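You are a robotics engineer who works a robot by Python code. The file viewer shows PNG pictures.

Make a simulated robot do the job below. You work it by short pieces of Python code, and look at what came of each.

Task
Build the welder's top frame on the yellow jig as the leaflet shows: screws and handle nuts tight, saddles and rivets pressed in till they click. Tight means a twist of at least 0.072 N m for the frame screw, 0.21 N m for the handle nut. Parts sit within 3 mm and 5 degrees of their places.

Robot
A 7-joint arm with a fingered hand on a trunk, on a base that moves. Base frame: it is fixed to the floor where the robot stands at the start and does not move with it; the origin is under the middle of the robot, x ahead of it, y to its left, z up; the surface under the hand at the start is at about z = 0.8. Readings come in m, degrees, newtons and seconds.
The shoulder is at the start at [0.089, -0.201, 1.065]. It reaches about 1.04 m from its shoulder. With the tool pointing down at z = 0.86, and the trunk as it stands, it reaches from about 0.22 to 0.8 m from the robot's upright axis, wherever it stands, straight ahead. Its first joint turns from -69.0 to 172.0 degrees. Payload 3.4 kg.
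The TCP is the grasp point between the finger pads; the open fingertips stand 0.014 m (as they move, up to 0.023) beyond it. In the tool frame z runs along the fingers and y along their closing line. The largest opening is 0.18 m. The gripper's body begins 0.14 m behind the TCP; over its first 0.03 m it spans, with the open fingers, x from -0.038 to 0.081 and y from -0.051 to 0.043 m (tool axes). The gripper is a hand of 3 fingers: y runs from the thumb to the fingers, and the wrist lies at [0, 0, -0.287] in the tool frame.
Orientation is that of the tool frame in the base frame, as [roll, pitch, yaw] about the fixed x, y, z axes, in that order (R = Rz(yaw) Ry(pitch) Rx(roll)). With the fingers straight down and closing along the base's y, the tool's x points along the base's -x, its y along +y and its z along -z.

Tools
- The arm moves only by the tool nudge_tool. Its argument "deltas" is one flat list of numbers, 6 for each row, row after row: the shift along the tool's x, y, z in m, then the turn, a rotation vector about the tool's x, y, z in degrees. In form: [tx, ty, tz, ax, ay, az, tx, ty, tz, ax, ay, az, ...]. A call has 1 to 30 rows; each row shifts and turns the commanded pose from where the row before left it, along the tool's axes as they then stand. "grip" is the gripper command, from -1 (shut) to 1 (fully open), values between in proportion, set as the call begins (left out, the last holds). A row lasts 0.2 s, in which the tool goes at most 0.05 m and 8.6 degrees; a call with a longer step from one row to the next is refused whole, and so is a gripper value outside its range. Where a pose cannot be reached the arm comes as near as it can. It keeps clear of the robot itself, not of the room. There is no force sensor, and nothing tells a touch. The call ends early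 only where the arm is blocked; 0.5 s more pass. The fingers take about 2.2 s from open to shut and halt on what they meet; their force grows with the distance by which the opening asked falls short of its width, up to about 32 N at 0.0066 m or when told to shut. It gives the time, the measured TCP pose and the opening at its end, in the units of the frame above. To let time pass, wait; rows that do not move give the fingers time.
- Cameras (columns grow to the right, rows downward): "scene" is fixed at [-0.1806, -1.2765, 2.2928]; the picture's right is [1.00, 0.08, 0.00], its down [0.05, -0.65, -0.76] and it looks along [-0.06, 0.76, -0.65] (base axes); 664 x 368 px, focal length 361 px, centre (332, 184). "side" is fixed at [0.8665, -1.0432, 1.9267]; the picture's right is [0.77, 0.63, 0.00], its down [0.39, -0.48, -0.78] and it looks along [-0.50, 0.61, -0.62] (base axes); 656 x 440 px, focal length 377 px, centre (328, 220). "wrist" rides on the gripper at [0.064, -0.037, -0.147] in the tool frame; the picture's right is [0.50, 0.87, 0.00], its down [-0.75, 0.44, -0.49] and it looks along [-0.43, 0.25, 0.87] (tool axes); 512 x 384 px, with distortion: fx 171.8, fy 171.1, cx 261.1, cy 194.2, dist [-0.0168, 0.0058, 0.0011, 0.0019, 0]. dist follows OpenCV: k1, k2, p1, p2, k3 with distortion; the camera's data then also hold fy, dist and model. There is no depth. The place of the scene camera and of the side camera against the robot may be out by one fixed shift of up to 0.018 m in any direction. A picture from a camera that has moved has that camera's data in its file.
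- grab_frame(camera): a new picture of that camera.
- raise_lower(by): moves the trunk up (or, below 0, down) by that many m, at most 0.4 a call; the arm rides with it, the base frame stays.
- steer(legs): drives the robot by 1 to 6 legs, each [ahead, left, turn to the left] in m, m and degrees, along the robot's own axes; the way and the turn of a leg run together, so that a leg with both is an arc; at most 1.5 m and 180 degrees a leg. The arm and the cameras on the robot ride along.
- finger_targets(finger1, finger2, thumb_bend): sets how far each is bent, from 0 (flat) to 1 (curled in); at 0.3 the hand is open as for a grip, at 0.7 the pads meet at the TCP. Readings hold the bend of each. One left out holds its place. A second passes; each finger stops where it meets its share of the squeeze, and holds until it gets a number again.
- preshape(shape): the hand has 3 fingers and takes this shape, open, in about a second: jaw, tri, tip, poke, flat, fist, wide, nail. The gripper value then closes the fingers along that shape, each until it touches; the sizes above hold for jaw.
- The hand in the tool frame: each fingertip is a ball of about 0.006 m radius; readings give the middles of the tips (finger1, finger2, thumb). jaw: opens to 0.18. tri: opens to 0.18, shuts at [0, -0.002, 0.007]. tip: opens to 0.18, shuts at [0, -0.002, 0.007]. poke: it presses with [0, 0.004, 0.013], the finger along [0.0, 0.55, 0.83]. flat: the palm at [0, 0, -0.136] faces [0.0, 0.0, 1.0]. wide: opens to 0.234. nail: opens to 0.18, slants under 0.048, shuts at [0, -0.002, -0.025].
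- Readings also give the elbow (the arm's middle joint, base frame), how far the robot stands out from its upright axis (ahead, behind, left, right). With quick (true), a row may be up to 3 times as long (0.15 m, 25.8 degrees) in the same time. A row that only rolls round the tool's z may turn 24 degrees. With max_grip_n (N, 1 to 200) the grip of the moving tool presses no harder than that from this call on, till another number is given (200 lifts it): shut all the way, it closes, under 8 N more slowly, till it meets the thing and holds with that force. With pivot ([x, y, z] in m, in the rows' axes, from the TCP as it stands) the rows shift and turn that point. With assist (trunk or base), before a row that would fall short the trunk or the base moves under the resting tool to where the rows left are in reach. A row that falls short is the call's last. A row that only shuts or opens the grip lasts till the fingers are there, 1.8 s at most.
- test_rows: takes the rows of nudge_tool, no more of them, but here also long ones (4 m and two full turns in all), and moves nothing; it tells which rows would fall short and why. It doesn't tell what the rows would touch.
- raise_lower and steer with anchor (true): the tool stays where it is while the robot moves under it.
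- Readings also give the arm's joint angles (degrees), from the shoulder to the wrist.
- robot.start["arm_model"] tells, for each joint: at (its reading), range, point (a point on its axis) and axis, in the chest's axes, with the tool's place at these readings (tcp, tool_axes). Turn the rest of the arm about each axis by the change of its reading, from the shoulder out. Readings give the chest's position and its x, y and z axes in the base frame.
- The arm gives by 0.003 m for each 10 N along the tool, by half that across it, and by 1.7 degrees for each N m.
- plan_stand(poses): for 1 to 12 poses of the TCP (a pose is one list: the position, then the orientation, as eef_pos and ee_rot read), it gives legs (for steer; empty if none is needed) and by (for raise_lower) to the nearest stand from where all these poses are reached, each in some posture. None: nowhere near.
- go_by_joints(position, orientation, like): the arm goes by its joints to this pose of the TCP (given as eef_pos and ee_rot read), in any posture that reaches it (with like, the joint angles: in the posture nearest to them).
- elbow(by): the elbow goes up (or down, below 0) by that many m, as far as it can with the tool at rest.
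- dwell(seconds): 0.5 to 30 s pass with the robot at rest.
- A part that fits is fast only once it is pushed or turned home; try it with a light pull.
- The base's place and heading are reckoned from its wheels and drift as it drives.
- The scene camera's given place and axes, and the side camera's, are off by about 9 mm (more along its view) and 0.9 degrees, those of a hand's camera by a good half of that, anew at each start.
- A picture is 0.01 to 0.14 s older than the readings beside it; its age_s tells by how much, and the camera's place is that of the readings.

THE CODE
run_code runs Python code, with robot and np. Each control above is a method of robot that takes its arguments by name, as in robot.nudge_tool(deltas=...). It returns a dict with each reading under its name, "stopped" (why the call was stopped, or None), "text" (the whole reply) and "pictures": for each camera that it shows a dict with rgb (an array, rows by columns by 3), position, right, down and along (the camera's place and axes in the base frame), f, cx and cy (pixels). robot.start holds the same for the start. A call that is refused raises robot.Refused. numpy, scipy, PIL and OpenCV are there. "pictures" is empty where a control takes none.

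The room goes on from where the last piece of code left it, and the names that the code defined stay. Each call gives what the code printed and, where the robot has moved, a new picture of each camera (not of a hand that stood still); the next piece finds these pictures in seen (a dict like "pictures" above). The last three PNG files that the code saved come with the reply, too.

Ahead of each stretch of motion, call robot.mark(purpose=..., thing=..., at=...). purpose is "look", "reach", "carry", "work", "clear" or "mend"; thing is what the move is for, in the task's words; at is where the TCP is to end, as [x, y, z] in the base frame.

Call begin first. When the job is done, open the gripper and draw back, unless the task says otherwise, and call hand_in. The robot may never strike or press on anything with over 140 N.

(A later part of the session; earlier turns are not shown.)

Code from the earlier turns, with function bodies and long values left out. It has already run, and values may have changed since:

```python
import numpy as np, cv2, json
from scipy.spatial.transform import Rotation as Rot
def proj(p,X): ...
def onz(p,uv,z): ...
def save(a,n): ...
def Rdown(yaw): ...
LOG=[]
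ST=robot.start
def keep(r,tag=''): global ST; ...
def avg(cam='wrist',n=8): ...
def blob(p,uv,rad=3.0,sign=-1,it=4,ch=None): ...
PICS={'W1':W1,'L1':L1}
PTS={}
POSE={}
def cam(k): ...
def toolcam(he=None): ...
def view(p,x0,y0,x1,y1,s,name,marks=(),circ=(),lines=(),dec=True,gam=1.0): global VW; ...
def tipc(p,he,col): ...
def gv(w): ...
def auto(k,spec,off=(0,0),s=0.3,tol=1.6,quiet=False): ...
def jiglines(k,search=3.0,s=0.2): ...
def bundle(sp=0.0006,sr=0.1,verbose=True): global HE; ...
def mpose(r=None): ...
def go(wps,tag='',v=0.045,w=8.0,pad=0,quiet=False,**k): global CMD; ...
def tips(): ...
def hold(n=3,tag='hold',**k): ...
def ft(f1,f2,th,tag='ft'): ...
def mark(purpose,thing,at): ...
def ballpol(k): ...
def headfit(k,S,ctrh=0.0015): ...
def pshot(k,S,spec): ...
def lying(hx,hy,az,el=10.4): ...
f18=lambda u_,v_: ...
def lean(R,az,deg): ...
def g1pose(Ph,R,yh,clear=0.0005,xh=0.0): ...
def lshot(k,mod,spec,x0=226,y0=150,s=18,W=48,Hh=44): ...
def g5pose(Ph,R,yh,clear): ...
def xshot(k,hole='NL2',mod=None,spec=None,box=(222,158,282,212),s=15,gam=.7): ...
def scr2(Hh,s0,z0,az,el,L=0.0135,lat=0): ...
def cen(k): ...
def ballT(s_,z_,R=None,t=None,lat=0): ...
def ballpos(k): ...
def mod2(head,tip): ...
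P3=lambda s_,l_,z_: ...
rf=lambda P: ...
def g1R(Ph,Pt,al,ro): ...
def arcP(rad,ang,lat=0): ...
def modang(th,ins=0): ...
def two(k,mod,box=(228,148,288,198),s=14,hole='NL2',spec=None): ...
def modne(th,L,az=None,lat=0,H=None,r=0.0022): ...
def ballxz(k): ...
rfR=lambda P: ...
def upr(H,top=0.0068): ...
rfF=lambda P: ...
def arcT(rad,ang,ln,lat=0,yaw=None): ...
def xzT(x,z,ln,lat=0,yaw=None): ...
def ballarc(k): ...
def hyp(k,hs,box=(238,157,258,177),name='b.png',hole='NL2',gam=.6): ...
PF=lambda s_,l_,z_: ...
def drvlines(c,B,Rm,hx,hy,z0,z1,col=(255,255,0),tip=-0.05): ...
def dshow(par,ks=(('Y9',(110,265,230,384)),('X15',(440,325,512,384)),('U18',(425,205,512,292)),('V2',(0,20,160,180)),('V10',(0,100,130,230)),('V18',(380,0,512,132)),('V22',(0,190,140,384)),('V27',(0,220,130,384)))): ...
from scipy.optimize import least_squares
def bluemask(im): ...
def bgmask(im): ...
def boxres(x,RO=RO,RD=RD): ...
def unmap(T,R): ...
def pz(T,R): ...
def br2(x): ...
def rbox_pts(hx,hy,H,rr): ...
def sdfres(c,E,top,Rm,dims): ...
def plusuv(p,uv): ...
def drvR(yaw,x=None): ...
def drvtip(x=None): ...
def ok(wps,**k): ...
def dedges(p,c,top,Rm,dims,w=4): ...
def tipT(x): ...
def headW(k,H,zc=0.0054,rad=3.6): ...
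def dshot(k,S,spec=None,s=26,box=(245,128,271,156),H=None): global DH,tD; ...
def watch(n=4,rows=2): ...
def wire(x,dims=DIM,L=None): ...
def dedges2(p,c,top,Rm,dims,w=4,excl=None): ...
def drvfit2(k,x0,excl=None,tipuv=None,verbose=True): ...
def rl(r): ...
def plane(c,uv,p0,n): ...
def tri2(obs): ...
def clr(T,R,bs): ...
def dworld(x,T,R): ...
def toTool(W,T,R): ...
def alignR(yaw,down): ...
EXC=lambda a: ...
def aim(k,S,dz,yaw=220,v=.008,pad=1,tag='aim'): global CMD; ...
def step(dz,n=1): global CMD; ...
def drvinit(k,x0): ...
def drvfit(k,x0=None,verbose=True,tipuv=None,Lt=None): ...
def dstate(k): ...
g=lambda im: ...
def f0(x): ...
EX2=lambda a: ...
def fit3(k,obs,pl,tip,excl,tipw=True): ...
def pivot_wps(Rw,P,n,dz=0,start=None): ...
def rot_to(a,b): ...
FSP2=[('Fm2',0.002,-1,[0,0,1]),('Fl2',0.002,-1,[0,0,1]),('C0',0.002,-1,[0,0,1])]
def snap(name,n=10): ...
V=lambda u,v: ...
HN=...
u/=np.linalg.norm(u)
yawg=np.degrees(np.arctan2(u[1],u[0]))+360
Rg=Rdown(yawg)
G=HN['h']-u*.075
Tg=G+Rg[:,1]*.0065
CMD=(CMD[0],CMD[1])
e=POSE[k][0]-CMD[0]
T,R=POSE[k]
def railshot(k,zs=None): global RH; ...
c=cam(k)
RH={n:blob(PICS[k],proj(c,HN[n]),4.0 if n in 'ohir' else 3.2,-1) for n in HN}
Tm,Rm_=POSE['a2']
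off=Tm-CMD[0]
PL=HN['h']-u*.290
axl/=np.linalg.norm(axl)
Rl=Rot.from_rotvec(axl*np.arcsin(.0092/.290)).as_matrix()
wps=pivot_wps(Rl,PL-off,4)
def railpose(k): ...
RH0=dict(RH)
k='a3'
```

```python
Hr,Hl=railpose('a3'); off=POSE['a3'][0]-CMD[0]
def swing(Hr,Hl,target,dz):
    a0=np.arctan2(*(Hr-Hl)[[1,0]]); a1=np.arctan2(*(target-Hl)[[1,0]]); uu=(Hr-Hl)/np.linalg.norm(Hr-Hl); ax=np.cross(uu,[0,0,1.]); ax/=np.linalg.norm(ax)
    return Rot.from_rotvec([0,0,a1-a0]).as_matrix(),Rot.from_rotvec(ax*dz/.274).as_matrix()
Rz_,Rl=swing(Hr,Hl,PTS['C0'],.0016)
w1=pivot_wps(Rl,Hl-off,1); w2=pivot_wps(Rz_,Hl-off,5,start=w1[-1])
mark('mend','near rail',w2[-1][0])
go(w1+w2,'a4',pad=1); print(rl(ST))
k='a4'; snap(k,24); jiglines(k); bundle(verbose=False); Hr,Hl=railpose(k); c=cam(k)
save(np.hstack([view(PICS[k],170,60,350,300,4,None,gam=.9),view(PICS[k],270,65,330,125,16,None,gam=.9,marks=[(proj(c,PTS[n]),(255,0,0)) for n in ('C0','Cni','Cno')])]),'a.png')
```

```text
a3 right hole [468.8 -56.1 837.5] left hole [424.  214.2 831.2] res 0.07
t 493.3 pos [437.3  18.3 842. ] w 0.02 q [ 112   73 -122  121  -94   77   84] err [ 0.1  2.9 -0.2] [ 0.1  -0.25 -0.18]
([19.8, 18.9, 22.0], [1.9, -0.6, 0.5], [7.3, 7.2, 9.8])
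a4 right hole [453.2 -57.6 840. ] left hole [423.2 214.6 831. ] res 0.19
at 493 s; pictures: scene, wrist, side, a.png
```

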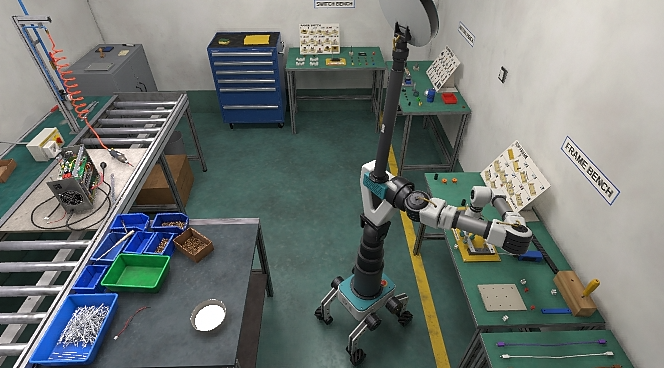

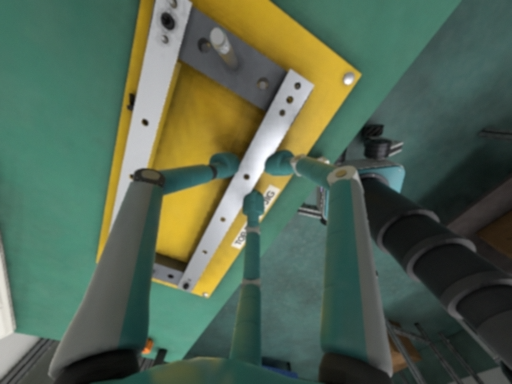

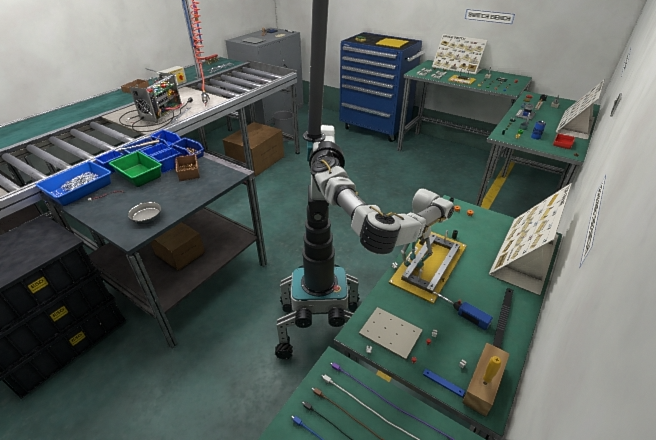

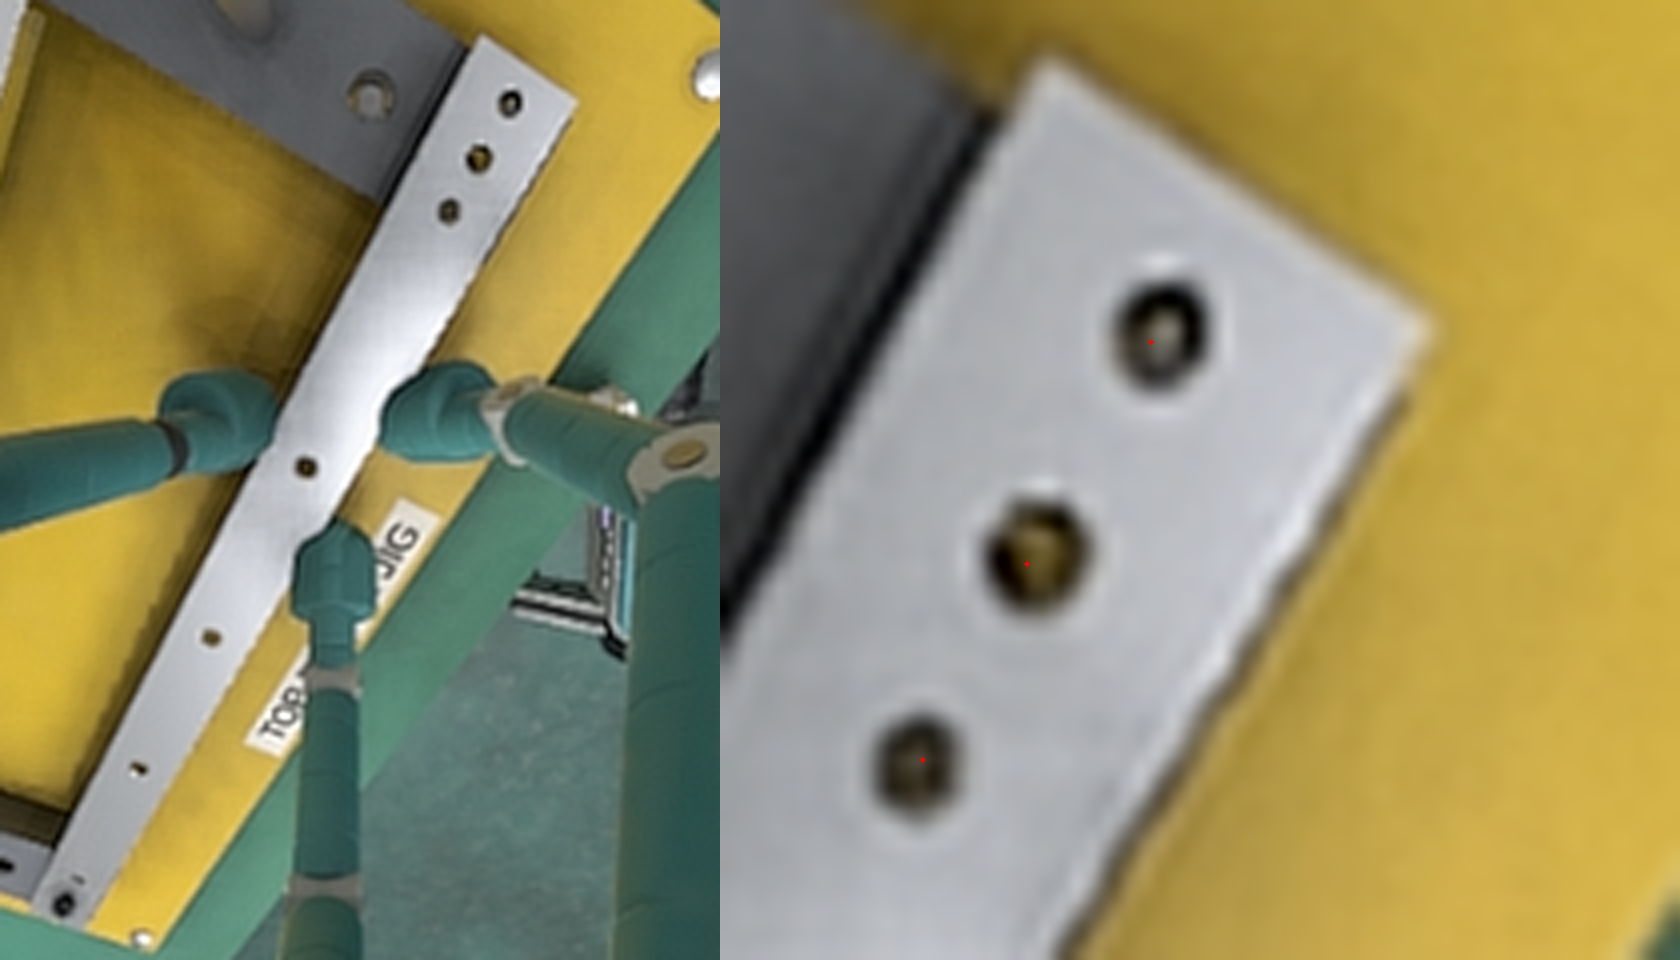

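```python
off=POSE['a4'][0]-CMD[0]
Rz_,Rl=swing(Hr,Hl,np.array([.4522,-.0583,.83]),-.0025)
w1=pivot_wps(Rz_@Rl,Hl-off,1); Rz_,Rl=swing(Hr,Hl,Hr,-.0075); w2=pivot_wps(Rl,Hl-off,5,start=w1[-1])
mark('mend','near rail',w2[-1][0])
go(w1+w1+w2,'a5',pad=1); print(rl(ST))
k='a5'; snap(k,24); jiglines(k); bundle(verbose=False); Hr,Hl=railpose(k); c=cam(k)
save(np.hstack([view(PICS[k],170,60,350,300,4,None,gam=.9),view(PICS[k],270,65,330,125,16,None,gam=.9,marks=[(proj(c,PTS[n]),(255,0,0)) for n in ('C0','Cni','Cno')])]),'a.png')
```

```text
t 495.0 pos [436.7  16.1 834.9] w 0.02 q [ 111   74 -122  121  -94   76   83] err [ 0.3  1.  -0.1] [-0.31 -0.02  0.13]
([19.8, 18.9, 22.0], [1.9, -0.6, 0.5], [7.3, 7.2, 9.8])
a5 right hole [451.6 -59.1 832.2] left hole [423.3 213.4 830.7] res 0.79
at 495 s; pictures: scene, wrist, side, a.png
```

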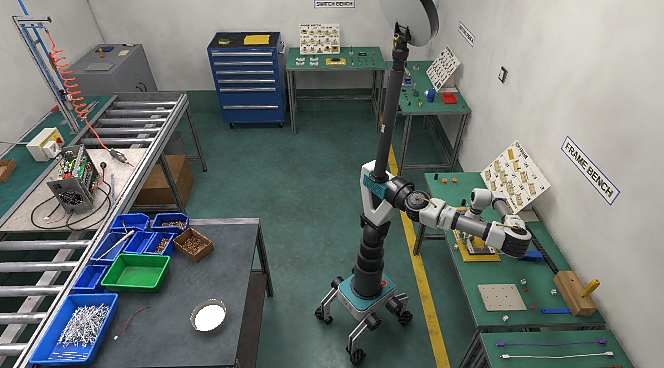

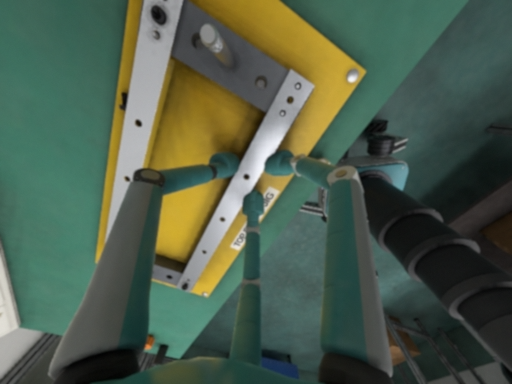

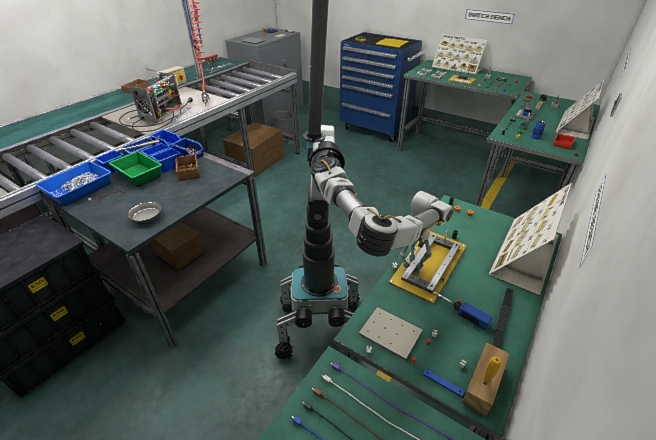

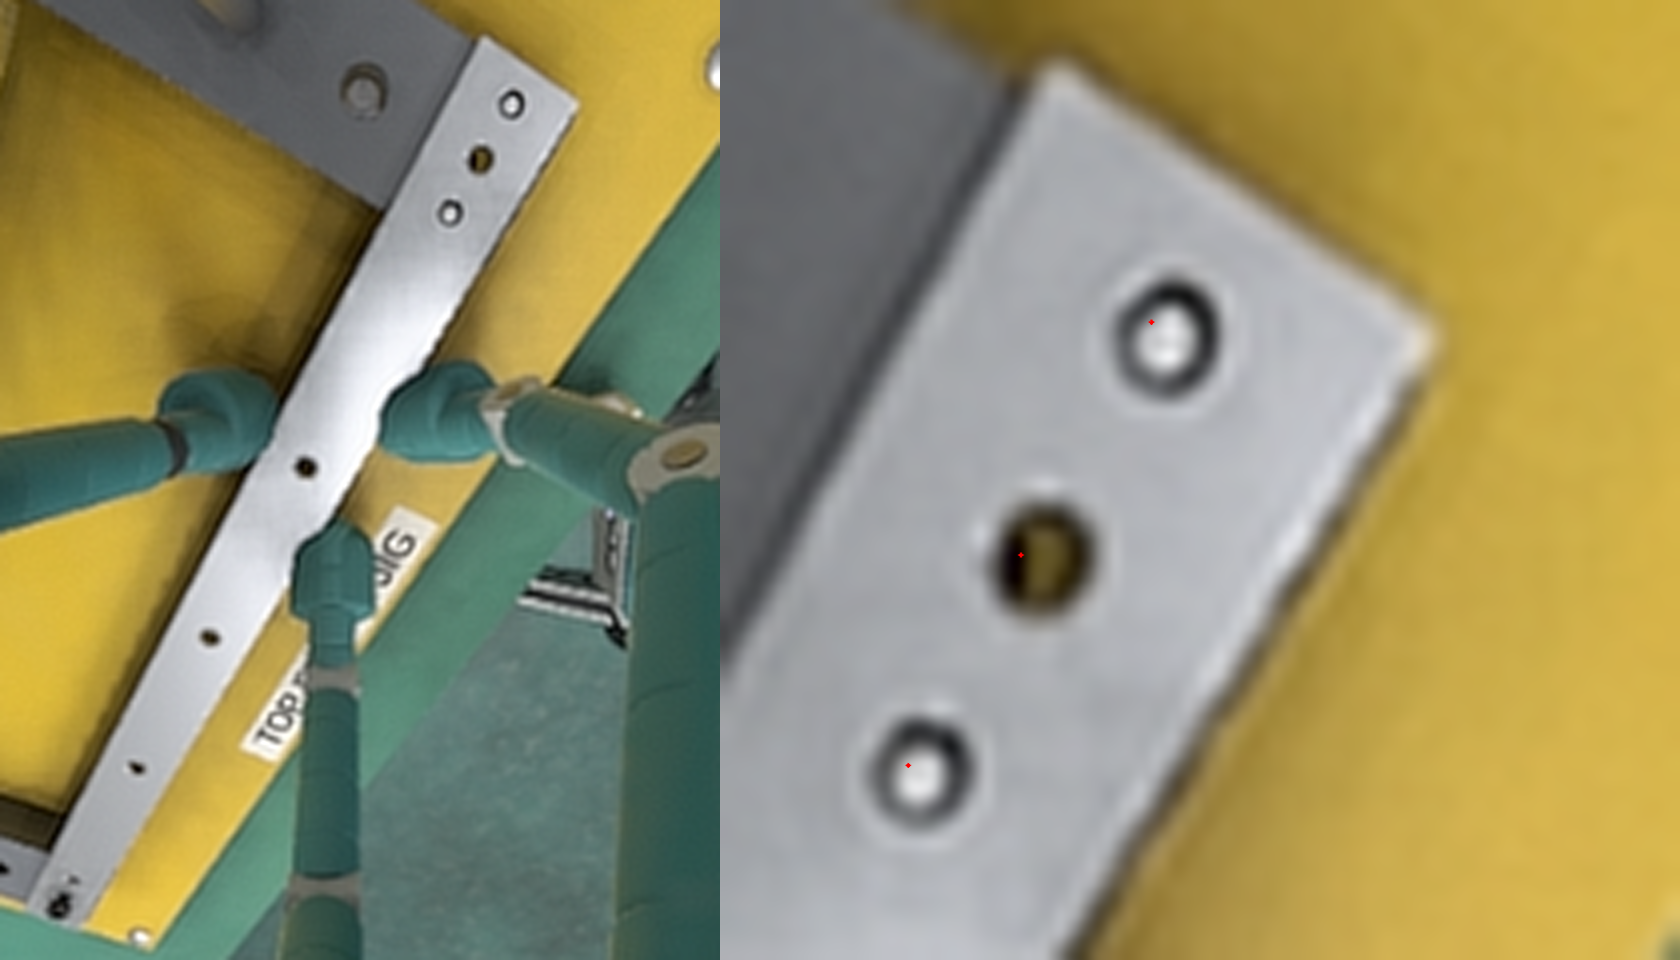

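```python
mark('mend','near rail',CMD[0])
ft(0.615,0.615,0.61)
i0=[i for i,(t,r) in enumerate(LOG) if t=='Y5'][0]; i1=[i for i,(t,r) in enumerate(LOG) if t=='Z0'][0]
for t,r in LOG[i0-8:i1]:
    T,R=mpose(r); tp=np.array(r['fingertips'])@R.T+T
    print(t,r['time'],r['shape'],r['gripper_width'],'T',np.round((T-PTS['FL2'])*1e3,1).tolist(),r['ee_rot'],r['bend'],'tips',np.round((tp-PTS['FL2'])*1e3,1).tolist())
```

```text
t 496.3 None w 0.0316 bend [0.61, 0.61, 0.61] tips [[23.0, 13.1, 7.2], [-23.1, 12.8, 7.4], [0.1, -26.6, 8.3]] err [0.3 0.8 0. ]
Y0 308.8 fingers 0.0184 T [-69.3, -286.6, 25.9] [-179.6, 0.0, 97.2] [0.65, 0.66, 0.64] tips [[-63.0, -269.7, 18.6], [-60.2, -299.4, 18.0], [-89.3, -289.7, 19.0]]
ft 310.1 fingers 0.0128 T [-67.4, -286.7, 27.3] [-179.6, 0.1, 97.2] [0.68, 0.7, 0.64] tips [[-62.9, -276.1, 20.0], [-63.9, -293.0, 19.5], [-87.4, -289.8, 20.4]]
Y1 311.3 fingers 0.0096 T [-68.1, -288.3, 13.9] [-179.9, 0.0, 96.6] [0.7, 0.7, 0.64] tips [[-64.8, -281.7, 6.8], [-64.1, -294.0, 7.2], [-88.1, -291.2, 6.9]]
Y2 312.0 fingers 0.0095 T [-69.8, -286.8, 14.4] [180.0, 0.0, 96.6] [0.7, 0.7, 0.64] tips [[-66.5, -280.2, 7.3], [-66.5, -291.7, 7.0], [-89.8, -289.7, 7.4]]
ft 313.4 fingers 0.0034 T [-70.1, -287.1, 13.3] [180.0, 0.2, 96.7] [0.7, 0.7, 0.67] tips [[-66.8, -280.5, 6.2], [-66.1, -292.9, 5.3], [-84.1, -288.5, 5.5]]
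Y2 314.6 fingers 0.0033 T [-71.0, -285.5, 15.3] [179.9, 0.1, 96.7] [0.7, 0.7, 0.68] tips [[-68.1, -280.2, 8.6], [-67.4, -290.8, 7.9], [-85.0, -286.9, 7.5]]
Y3 315.4 fingers 0.0028 T [-72.1, -283.4, 14.3] [180.0, 0.1, 97.1] [0.7, 0.7, 0.68] tips [[-69.3, -278.0, 7.6], [-68.5, -288.6, 6.9], [-86.1, -284.9, 6.5]]
ft 316.7 fingers 0.0162 T [-71.7, -281.7, 14.1] [179.9, 0.1, 97.1] [0.67, 0.67, 0.64] tips [[-66.9, -270.0, 7.4], [-64.3, -292.4, 7.0], [-94.7, -284.5, 5.0]]
Y5 322.7 fingers 0.0157 T [166.8, -541.8, 21.5] [179.7, 0.3, -84.2] [0.66, 0.66, 0.64] tips [[160.4, -555.0, 13.7], [158.4, -529.5, 14.6], [186.8, -540.4, 12.7]]
ft 323.8 fingers 0.0091 T [166.8, -541.8, 21.8] [179.8, 0.3, -84.2] [0.7, 0.69, 0.64] tips [[162.7, -548.1, 13.1], [162.3, -535.5, 14.1], [186.9, -540.4, 13.0]]
Y6 325.4 fingers 0.0086 T [163.7, -539.0, -2.0] [179.8, -0.1, -84.2] [0.7, 0.69, 0.64] tips [[161.3, -546.2, -10.0], [159.2, -532.8, -9.8], [183.8, -537.7, -10.8]]
Y7 326.3 fingers 0.0086 T [164.5, -540.1, -8.6] [179.8, -0.1, -84.2] [0.7, 0.69, 0.64] tips [[162.2, -547.3, -16.6], [160.1, -533.9, -16.4], [184.6, -538.8, -17.4]]
Y8 327.0 fingers 0.0086 T [168.1, -539.8, -9.6] [179.8, -0.1, -84.2] [0.7, 0.69, 0.64] tips [[165.8, -547.0, -17.6], [163.7, -533.6, -17.4], [188.2, -538.5, -18.4]]
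Y9 330.0 fingers 0.0085 T [175.5, -530.9, 28.4] [180.0, 0.1, -148.3] [0.7, 0.69, 0.64] tips [[168.0, -531.9, 20.2], [179.2, -524.2, 20.6], [185.5, -548.4, 19.6]]
nail 330.9 nail 0.1792 T [175.4, -531.1, 28.5] [180.0, 0.1, -148.3] [0.31, 0.31, 0.29] tips [[79.9, -534.1, 21.4], [219.8, -447.2, 20.3], [226.4, -612.2, 20.6]]
Y10 333.1 nail 0.0265 T [177.6, -531.2, 7.4] [179.9, -0.1, -155.0] [0.69, 0.69, 0.48] tips [[156.6, -529.7, 32.1], [188.2, -514.4, 32.5], [186.4, -549.0, 31.4]]
Y11 334.8 nail 0.0216 T [177.0, -531.6, -42.8] [179.9, 0.0, -155.0] [0.71, 0.71, 0.48] tips [[160.0, -530.3, -17.5], [187.0, -518.3, -18.0], [184.6, -547.6, -18.3]]
Y12 335.7 nail 0.0217 T [179.2, -531.3, -48.6] [179.9, -0.1, -155.0] [0.71, 0.71, 0.48] tips [[162.2, -530.0, -23.3], [189.2, -518.0, -23.8], [186.8, -547.3, -24.1]]
grip 337.0 nail 0.0045 T [176.6, -531.0, -47.6] [179.9, -0.1, -155.0] [0.74, 0.74, 0.48] tips [[169.1, -530.7, -21.8], [182.3, -523.9, -22.3], [179.4, -538.2, -21.4]]
Y13 338.7 nail 0.0041 T [177.3, -529.1, -9.3] [179.9, 0.0, -155.0] [0.74, 0.74, 0.48] tips [[169.8, -528.0, 16.3], [182.0, -523.1, 15.4], [180.3, -535.1, 16.9]]
Y14 342.8 nail 0.0042 T [-5.9, 6.9, 7.8] [179.8, -0.3, -78.3] [0.74, 0.74, 0.48] tips [[-8.6, -0.1, 32.6], [-11.5, 13.3, 32.6], [0.6, 8.6, 34.1]]
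Y15 344.2 nail 0.0042 T [-6.8, 6.7, -13.2] [179.8, -0.2, -78.3] [0.74, 0.74, 0.48] tips [[-9.5, -0.3, 11.6], [-12.4, 13.1, 11.6], [-0.2, 8.4, 13.1]]
Y16 345.6 nail 0.0049 T [-6.5, 8.5, -18.4] [-174.0, 3.5, -77.8] [0.74, 0.74, 0.48] tips [[-11.3, -1.1, 6.5], [-14.4, 12.7, 6.2], [-2.4, 7.9, 8.4]]
Y17 346.0 nail 0.0049 T [-6.3, 8.5, -18.4] [-174.0, 3.5, -77.8] [0.74, 0.74, 0.48] tips [[-11.1, -1.1, 6.5], [-14.2, 12.7, 6.2], [-2.2, 7.9, 8.4]]
grip 347.5 nail 0.0129 T [-4.9, 8.1, -19.3] [-174.1, 3.3, -77.9] [0.73, 0.73, 0.48] tips [[-10.1, -4.1, 6.2], [-15.5, 14.7, 5.8], [3.3, 9.0, 7.2]]
Y18 349.7 nail 0.0212 T [-5.4, 8.4, 32.3] [-179.8, 0.1, -78.5] [0.71, 0.71, 0.48] tips [[-9.7, -8.4, 57.0], [-16.5, 20.7, 57.3], [11.0, 11.8, 57.0]]
jaw 350.6 jaw 0.179 T [-5.8, 8.5, 32.5] [-179.7, 0.1, -78.5] [0.3, 0.3, 0.3] tips [[-35.9, -83.3, 25.4], [-69.3, 80.2, 26.1], [87.5, 28.3, 25.5]]
Y19 355.4 jaw 0.0278 T [-9.6, 9.2, 30.6] [-171.5, -14.5, -73.2] [0.64, 0.64, 0.64] tips [[-12.7, -12.2, 26.2], [-23.0, 20.5, 17.2], [12.3, 14.8, 26.8]]
ft 356.2 fingers 0.0233 T [-9.8, 9.1, 30.8] [-171.5, -14.5, -73.2] [0.63, 0.67, 0.63] tips [[-13.1, -13.1, 27.4], [-18.4, 16.1, 19.8], [11.9, 15.1, 27.4]]
Y20 357.7 fingers 0.0233 T [-6.5, 5.9, 19.0] [-171.1, -14.7, -73.3] [0.63, 0.67, 0.63] tips [[-9.7, -16.3, 15.6], [-15.0, 12.9, 7.9], [15.3, 11.9, 15.7]]
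Y21 359.0 fingers 0.0233 T [-4.5, 4.1, 18.8] [-171.2, -14.7, -73.3] [0.63, 0.67, 0.63] tips [[-7.7, -18.1, 15.4], [-12.0, 10.7, 7.9], [17.3, 10.1, 15.5]]
Y22 360.6 fingers 0.0233 T [-3.9, 2.3, 20.8] [-173.2, -12.2, -72.8] [0.63, 0.67, 0.63] tips [[-7.3, -19.8, 16.8], [-11.5, 10.1, 9.7], [17.7, 8.4, 16.7]]
Y23 362.3 fingers 0.0233 T [0.1, -0.9, 24.0] [-174.8, -9.7, -72.5] [0.63, 0.67, 0.63] tips [[-3.5, -22.8, 19.5], [-8.6, 5.1, 14.2], [21.5, 5.4, 19.3]]
Y24 364.2 fingers 0.0233 T [-8.4, 0.4, 21.2] [-180.0, 0.1, -83.9] [0.63, 0.68, 0.63] tips [[-17.0, -19.4, 14.3], [-16.8, 7.3, 15.1], [13.2, 3.1, 14.4]]
ft 365.5 fingers 0.0136 T [-8.4, 0.5, 21.0] [-180.0, 0.2, -83.9] [0.67, 0.7, 0.64] tips [[-13.1, -11.5, 13.3], [-11.9, 4.8, 13.9], [11.8, 3.3, 13.5]]
hold 366.1 fingers 0.0097 T [-8.5, 0.5, 21.0] [-180.0, 0.2, -83.9] [0.69, 0.7, 0.64] tips [[-12.0, -6.3, 14.0], [-12.4, 6.1, 14.1], [11.7, 3.3, 13.5]]
Y25 368.2 fingers 0.0088 T [-15.3, -8.6, 16.9] [-165.9, -0.1, -66.3] [0.7, 0.7, 0.64] tips [[-13.6, -14.3, 9.5], [-19.1, -3.7, 9.4], [4.2, 0.7, 14.6]]
Y26 370.5 fingers 0.0079 T [-5.4, -2.0, 19.9] [-172.3, 0.0, -69.2] [0.7, 0.7, 0.64] tips [[-4.7, -7.1, 13.5], [-8.6, 2.8, 14.2], [14.2, 6.1, 15.2]]
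Y27 371.7 fingers 0.0081 T [-3.2, -1.8, 20.2] [-176.5, 0.0, -68.9] [0.7, 0.7, 0.64] tips [[-2.9, -7.0, 13.9], [-6.8, 2.8, 14.6], [16.0, 6.3, 14.0]]
Y28 373.0 fingers 0.0097 T [-0.1, 0.0, 19.5] [179.6, 0.1, -69.2] [0.69, 0.7, 0.64] tips [[-1.2, -7.7, 12.0], [-5.7, 2.5, 13.2], [18.7, 7.9, 11.9]]
Y29 374.7 fingers 0.0092 T [-3.7, -2.2, 15.5] [180.0, 0.2, -84.0] [0.69, 0.7, 0.64] tips [[-6.1, -9.3, 7.8], [-8.4, 1.7, 9.1], [16.5, 0.6, 8.0]]
ft 376.0 fingers 0.0029 T [-3.8, -2.3, 15.9] [180.0, 0.2, -84.0] [0.69, 0.69, 0.68] tips [[-7.1, -8.9, 8.1], [-9.1, 3.4, 8.3], [9.0, -0.3, 7.8]]
hold 376.8 fingers 0.0027 T [-3.9, -2.3, 15.7] [180.0, 0.2, -84.0] [0.7, 0.7, 0.68] tips [[-7.2, -8.9, 7.9], [-7.4, 3.5, 8.1], [8.9, -0.3, 7.6]]
Y30 377.8 fingers 0.0021 T [-4.4, -0.8, 14.5] [179.9, -0.3, -84.0] [0.7, 0.7, 0.68] tips [[-6.5, -6.6, 6.9], [-7.9, 4.9, 6.9], [8.4, 1.1, 6.4]]
ft 378.8 fingers 0.0147 T [-4.2, -1.0, 14.3] [179.9, -0.3, -84.0] [0.66, 0.66, 0.64] tips [[-9.8, -14.5, 7.2], [-12.2, 11.2, 7.3], [15.1, 0.8, 7.2]]
at 496 s; pictures: scene, wrist, side
```

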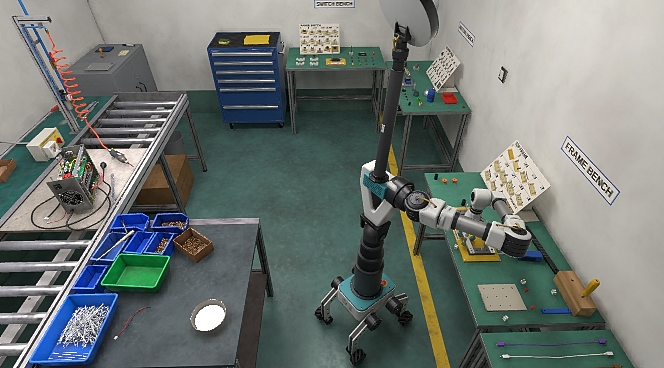

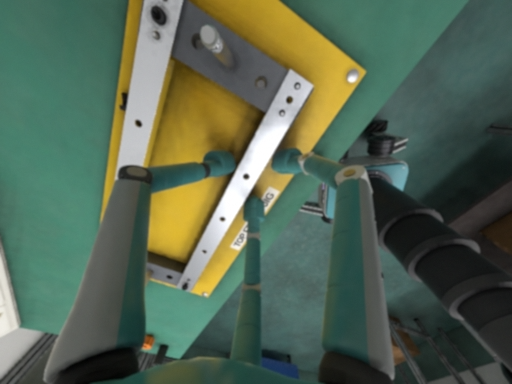

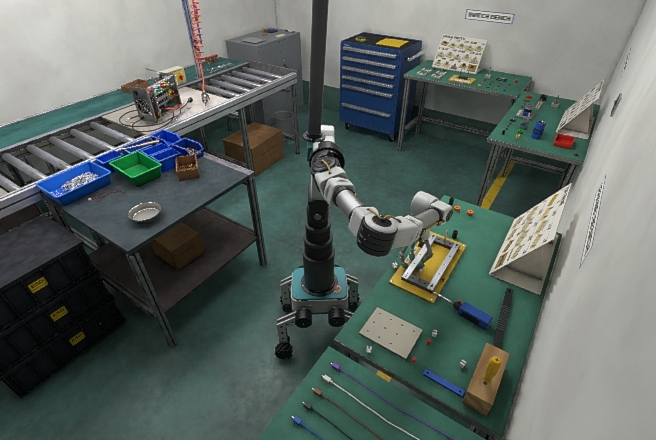

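```python
ks=['Y11','Y13','Y15','Y17','Y18','Y20','Y21','Y22','Y23','Y24','Y25','Y26','Y27','Y28','Y29']
ims=[]
for k in ks:
    a=view(PICS[k],215,135,295,225,4,None,gam=.8); cv2.putText(a,k,(5,20),0,.7,(255,255,0),2); ims.append(a)
save(np.vstack([np.hstack(ims[i:i+5]) for i in (0,5,10)]),'a.png')
save(np.hstack([view(PICS['Y11'],60,60,450,384,2,None,gam=.8),view(PICS['Y13'],60,60,450,384,2,None,gam=.8)]),'b.png')
```

```text
at 496 s; pictures: a.png, b.png
```

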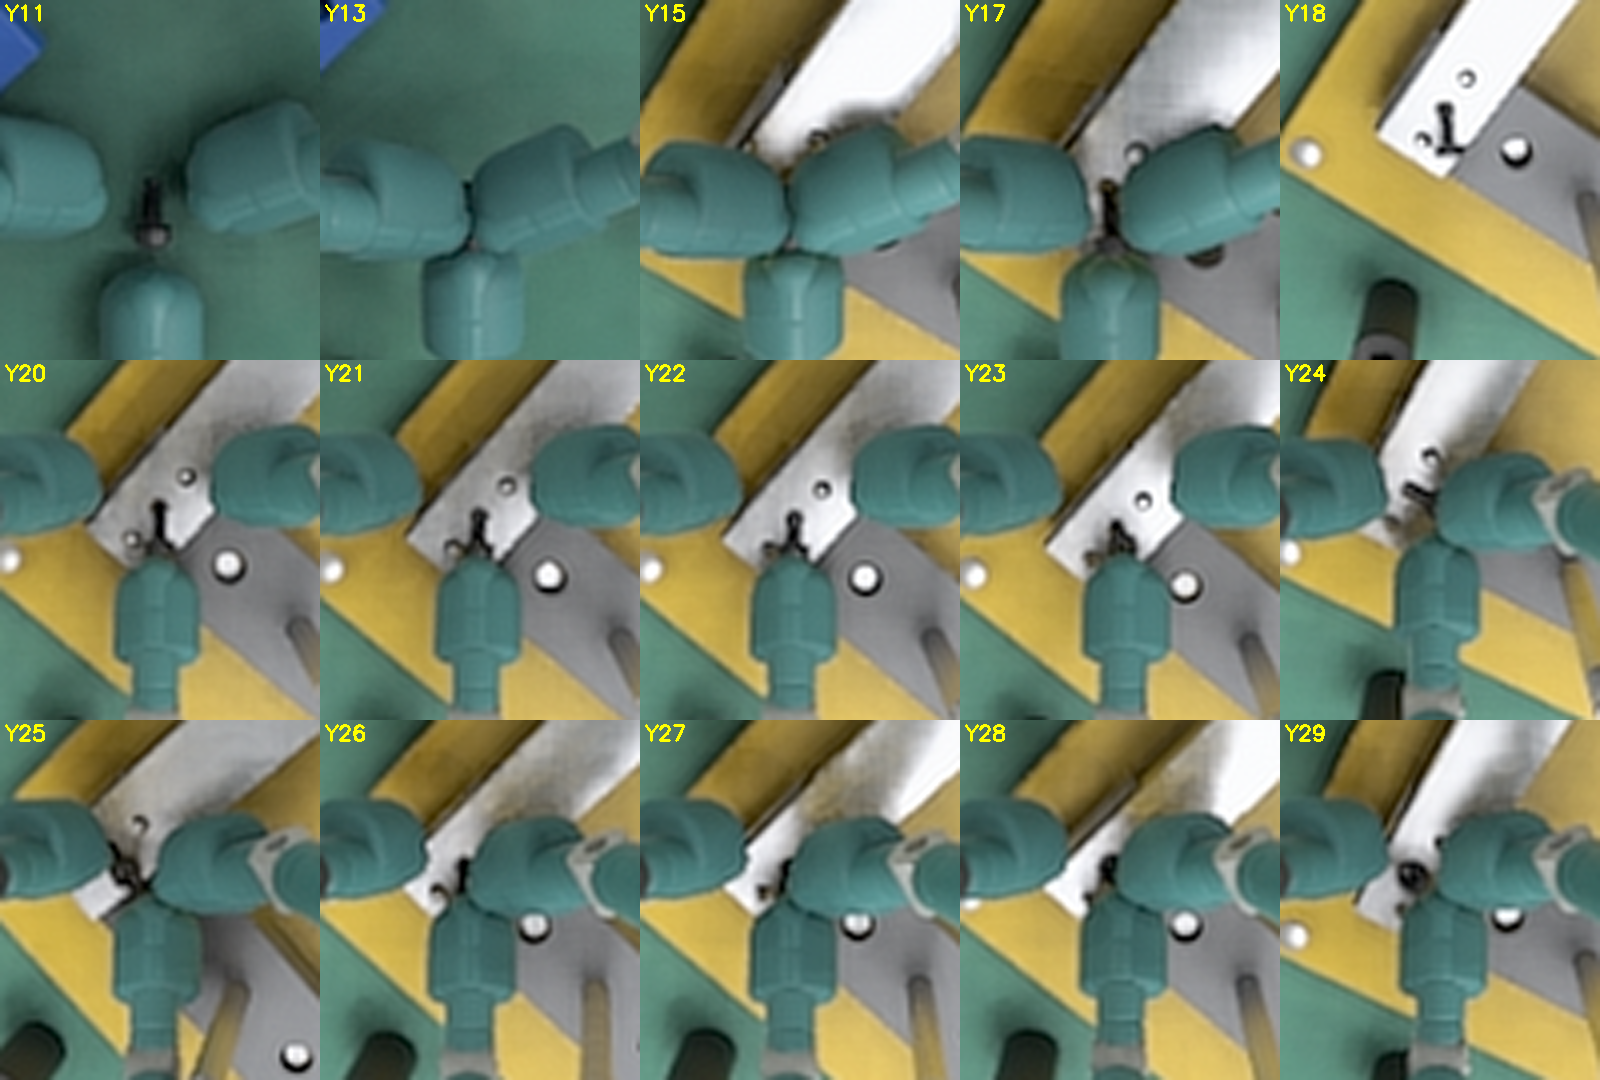

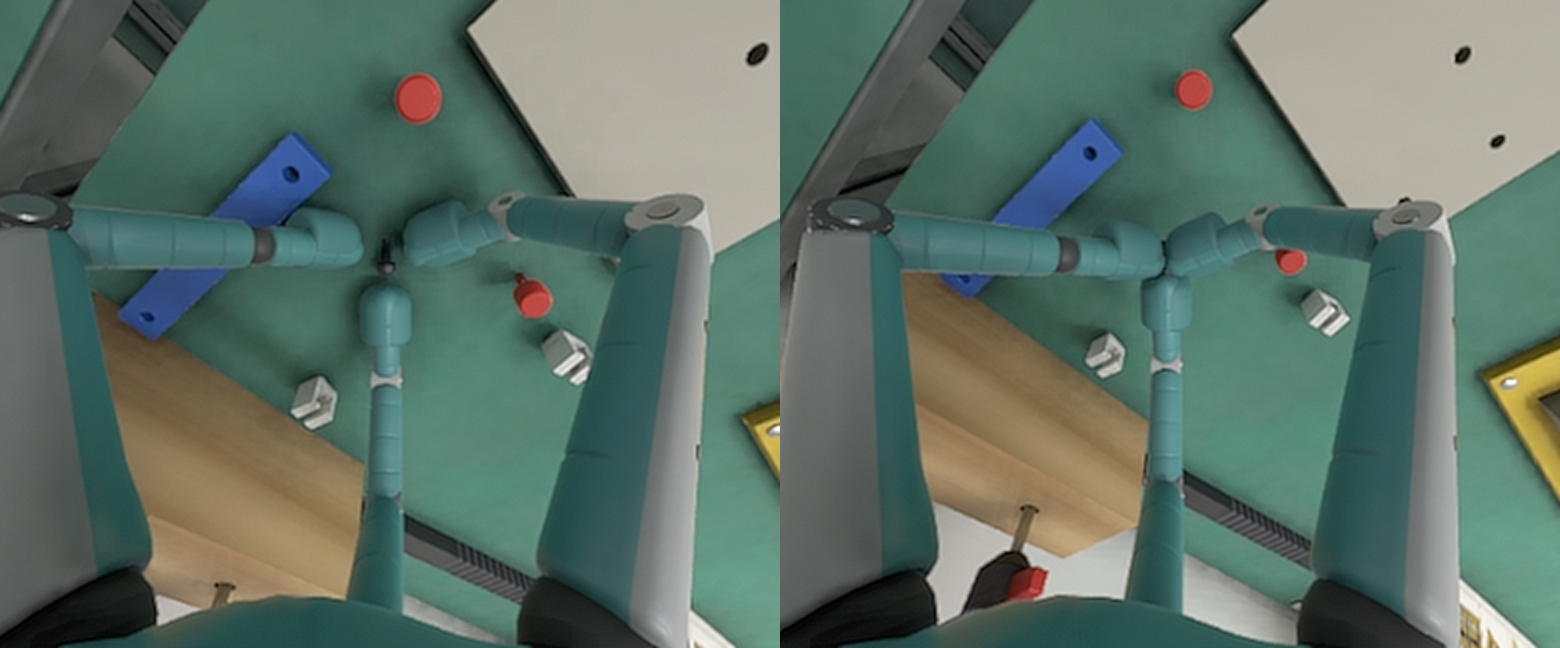

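```python
T,R=CMD; Rp=lean(Rdown(276),6,12)
Tp=np.array([.575,.045,.885])
wps=[(T+[0,0,.03],R,.012),(np.array([.50,.04,.885]),R,.03),(Tp,Rp,.03)]
assert ok(wps)
mark('mend','frame screw',Tp)
go(wps,'a6')
r=keep(robot.preshape(shape='poke'),'poke'); print(r['time'],tips(),r['bend'])
k='a6'; snap(k,24); auto(k,FSP2[:2]); print(jiglines(k)); bundle(verbose=[k])
save(view(PICS[k],100,60,420,300,4,None,gam=.9,circ=tipc(PICS[k],None,(255,0,255))),'a.png')
```

```text
t 498.7 pos [574.9  46.  885.5] w 0.0317 q [ 109   65 -118   84  -73   84   52] err [-0.1  1.   0.5] [-0.07 -0.07  0.12]
500.3 [[12.0, 6.7, -41.2], [-11.9, 5.5, -41.4], [-0.2, 3.1, 7.1]] [0.74, 0.74, 0.7]
Fm2 [0.1 0.5] ; Fl2 [0.3 0.5] ; 
JcLn-JcLf:32 JcLf-JcRf:57 JcRf-JcRn:69 JcRn-JcLn:34 
HE [ 0.94  9.38 -4.97] [ 0.261 -0.264  0.034] cost 605.9 2558 ('B', [-0.2, 6.5, 0.2], [0.03, -0.06, 0.12])
a6 n 2 rms 0.27 d [-0.  -0.4 -0.2] [-0.03  0.01 -0.01] sd [0.2 0.2 0.2] [] lines [[0.0, -0.1], [-0.3, -0.0], [0.1, -0.2], [0.1, 0.1]]
at 500 s; pictures: scene, wrist, side, a.png
```

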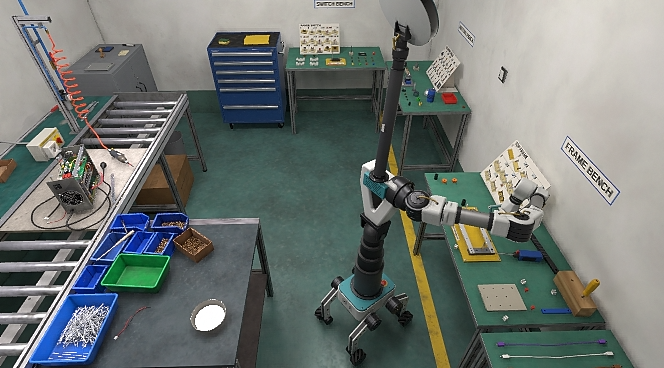

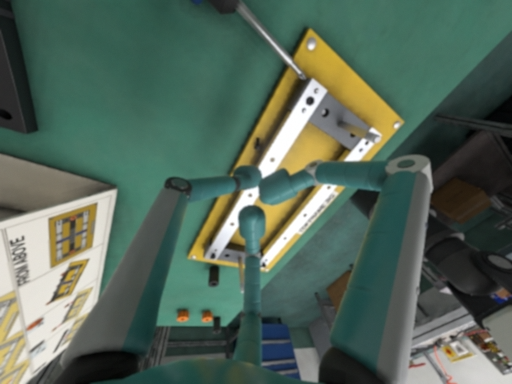

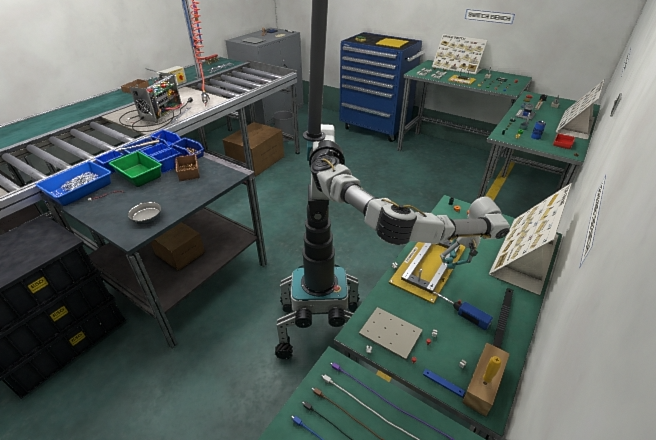

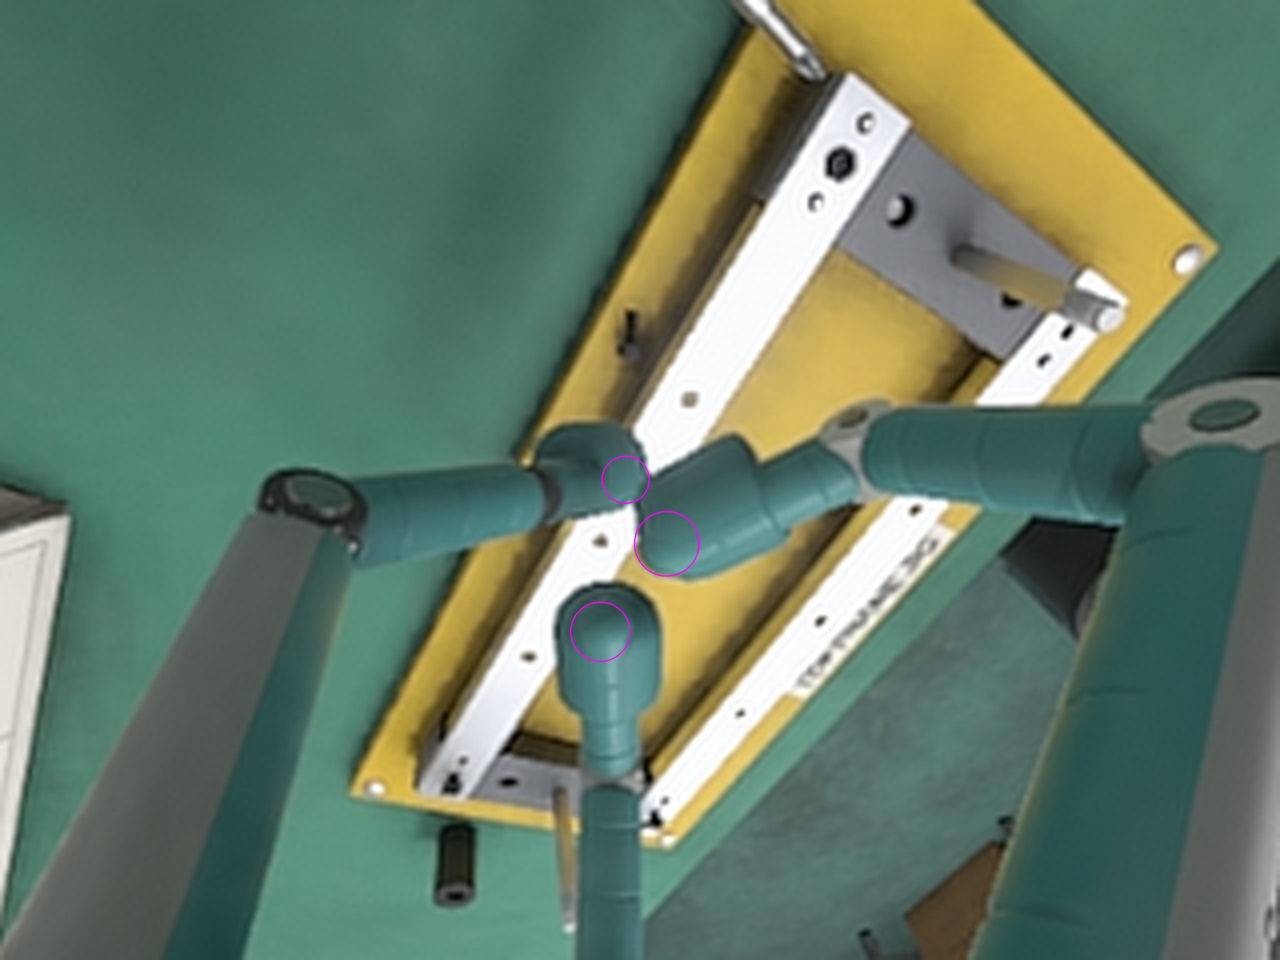

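```python
k='a6'; c=cam(k); V=lambda u,v:np.array([100+(u+.5)/4-.5,60+(v+.5)/4-.5])
print(np.round(onz(c,V(632,312),.8118)*1e3,1),np.round(onz(c,V(628,349),.8137)*1e3,1))
tb=np.array([0,.0031,.0071]); off=POSE[k][0]-CMD[0]; print(np.round(off*1e3,1))
def ballT(P,R,t=None): return np.array(P)-R@(tb if t is None else t)
wps=[(ballT([.571,.046,.838],Rp)-off,Rp,.015),(ballT([.569,.045,.822],Rp)-off,Rp,.008),(ballT([.563,.042,.8172],Rp)-off,Rp,.004)]
assert ok(wps+[(ballT([.62,.02,.807],Rp),Rp)])
mark('mend','frame screw',ballT([.60,.022,.817],Rp))
go(wps,'a7',pad=1)
k='a7'; snap(k,24); auto(k,FSP2[:2],quiet=True); jiglines(k); bundle(verbose=False); T,R=POSE[k]; print('ball',np.round((T+R@np.array(ST['fingertips'][2]))*1e3,1),tips())
save(view(PICS[k],200,110,300,210,10,None,gam=.8,circ=tipc(PICS[k],None,(255,0,255))),'a.png')
```

```text
[573.2  20.1 811.8] [567.8  30.2 813.7]
[0.2 0.4 0.7]
t 502.6 pos [568.1  42.8 824.2] w 0.0 q [ 103   64 -118   85  -75   78   52] err [0.8 0.7 1.5] [-0.05 -0.27  0.02]
ball [565.8  43.  818.1] [[12.9, 7.9, -46.3], [-14.0, 7.5, -47.6], [-0.3, 1.2, 6.7]]
at 503 s; pictures: scene, wrist, side, a.png
```

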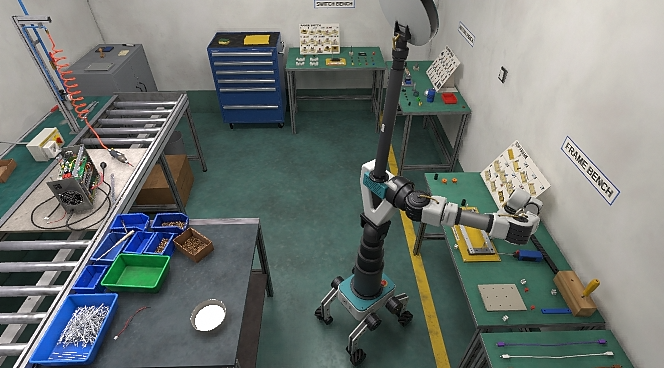

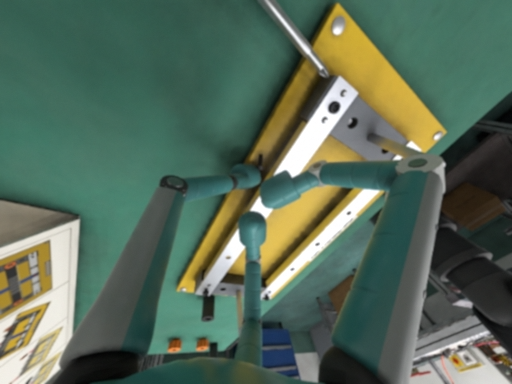

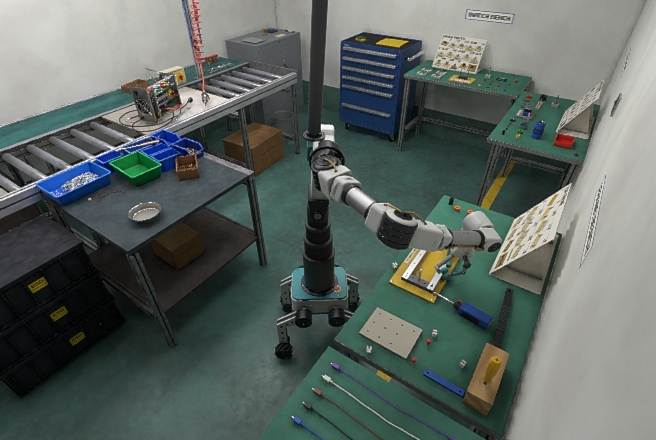

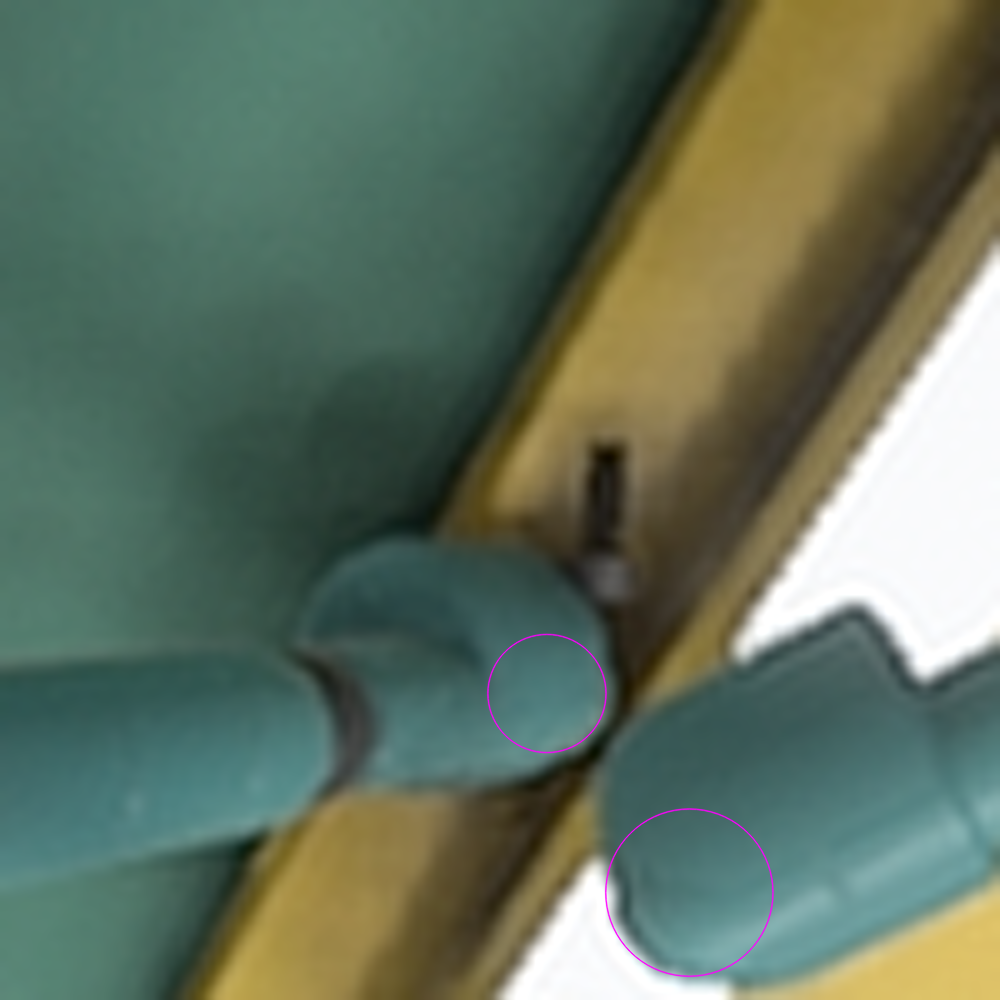

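```python
tb=np.array([-.0003,.0012,.0067]); off=POSE['a7'][0]-CMD[0]; off[2]*=.6
P=[([.5595,.039,.8168],.003),([.560,.027,.8168],.003),([.566,.0255,.8168],.003),([.584,.024,.8168],.003)]
wps=[(ballT(p,Rp)-off,Rp,v) for p,v in P]
go(wps,'a8',pad=1)
k='a8'; snap(k,24); auto(k,FSP2[:2],quiet=True); jiglines(k); bundle(verbose=False); T,R=POSE[k]; print('ball',np.round((T+R@np.array(ST['fingertips'][2]))*1e3,1),tips())
save(view(PICS[k],170,80,330,240,7,None,gam=.8,circ=tipc(PICS[k],None,(255,0,255))),'a.png')
sd=avg('side',16); save(view(sd,420,250,490,310,14,None,dec=False),'b.png')
```

```text
t 506.8 pos [585.1  24.3 823. ] w 0.0 q [ 102   66 -118   82  -75   78   48] err [-0.4  1.3  0.9] [-0.16 -0.18  0.12]
ball [586.4  23.3 813.4] [[12.9, 7.9, -46.3], [-14.0, 7.5, -47.6], [0.4, -2.2, 9.0]]
at 507 s; pictures: scene, wrist, side, a.png, b.png
```

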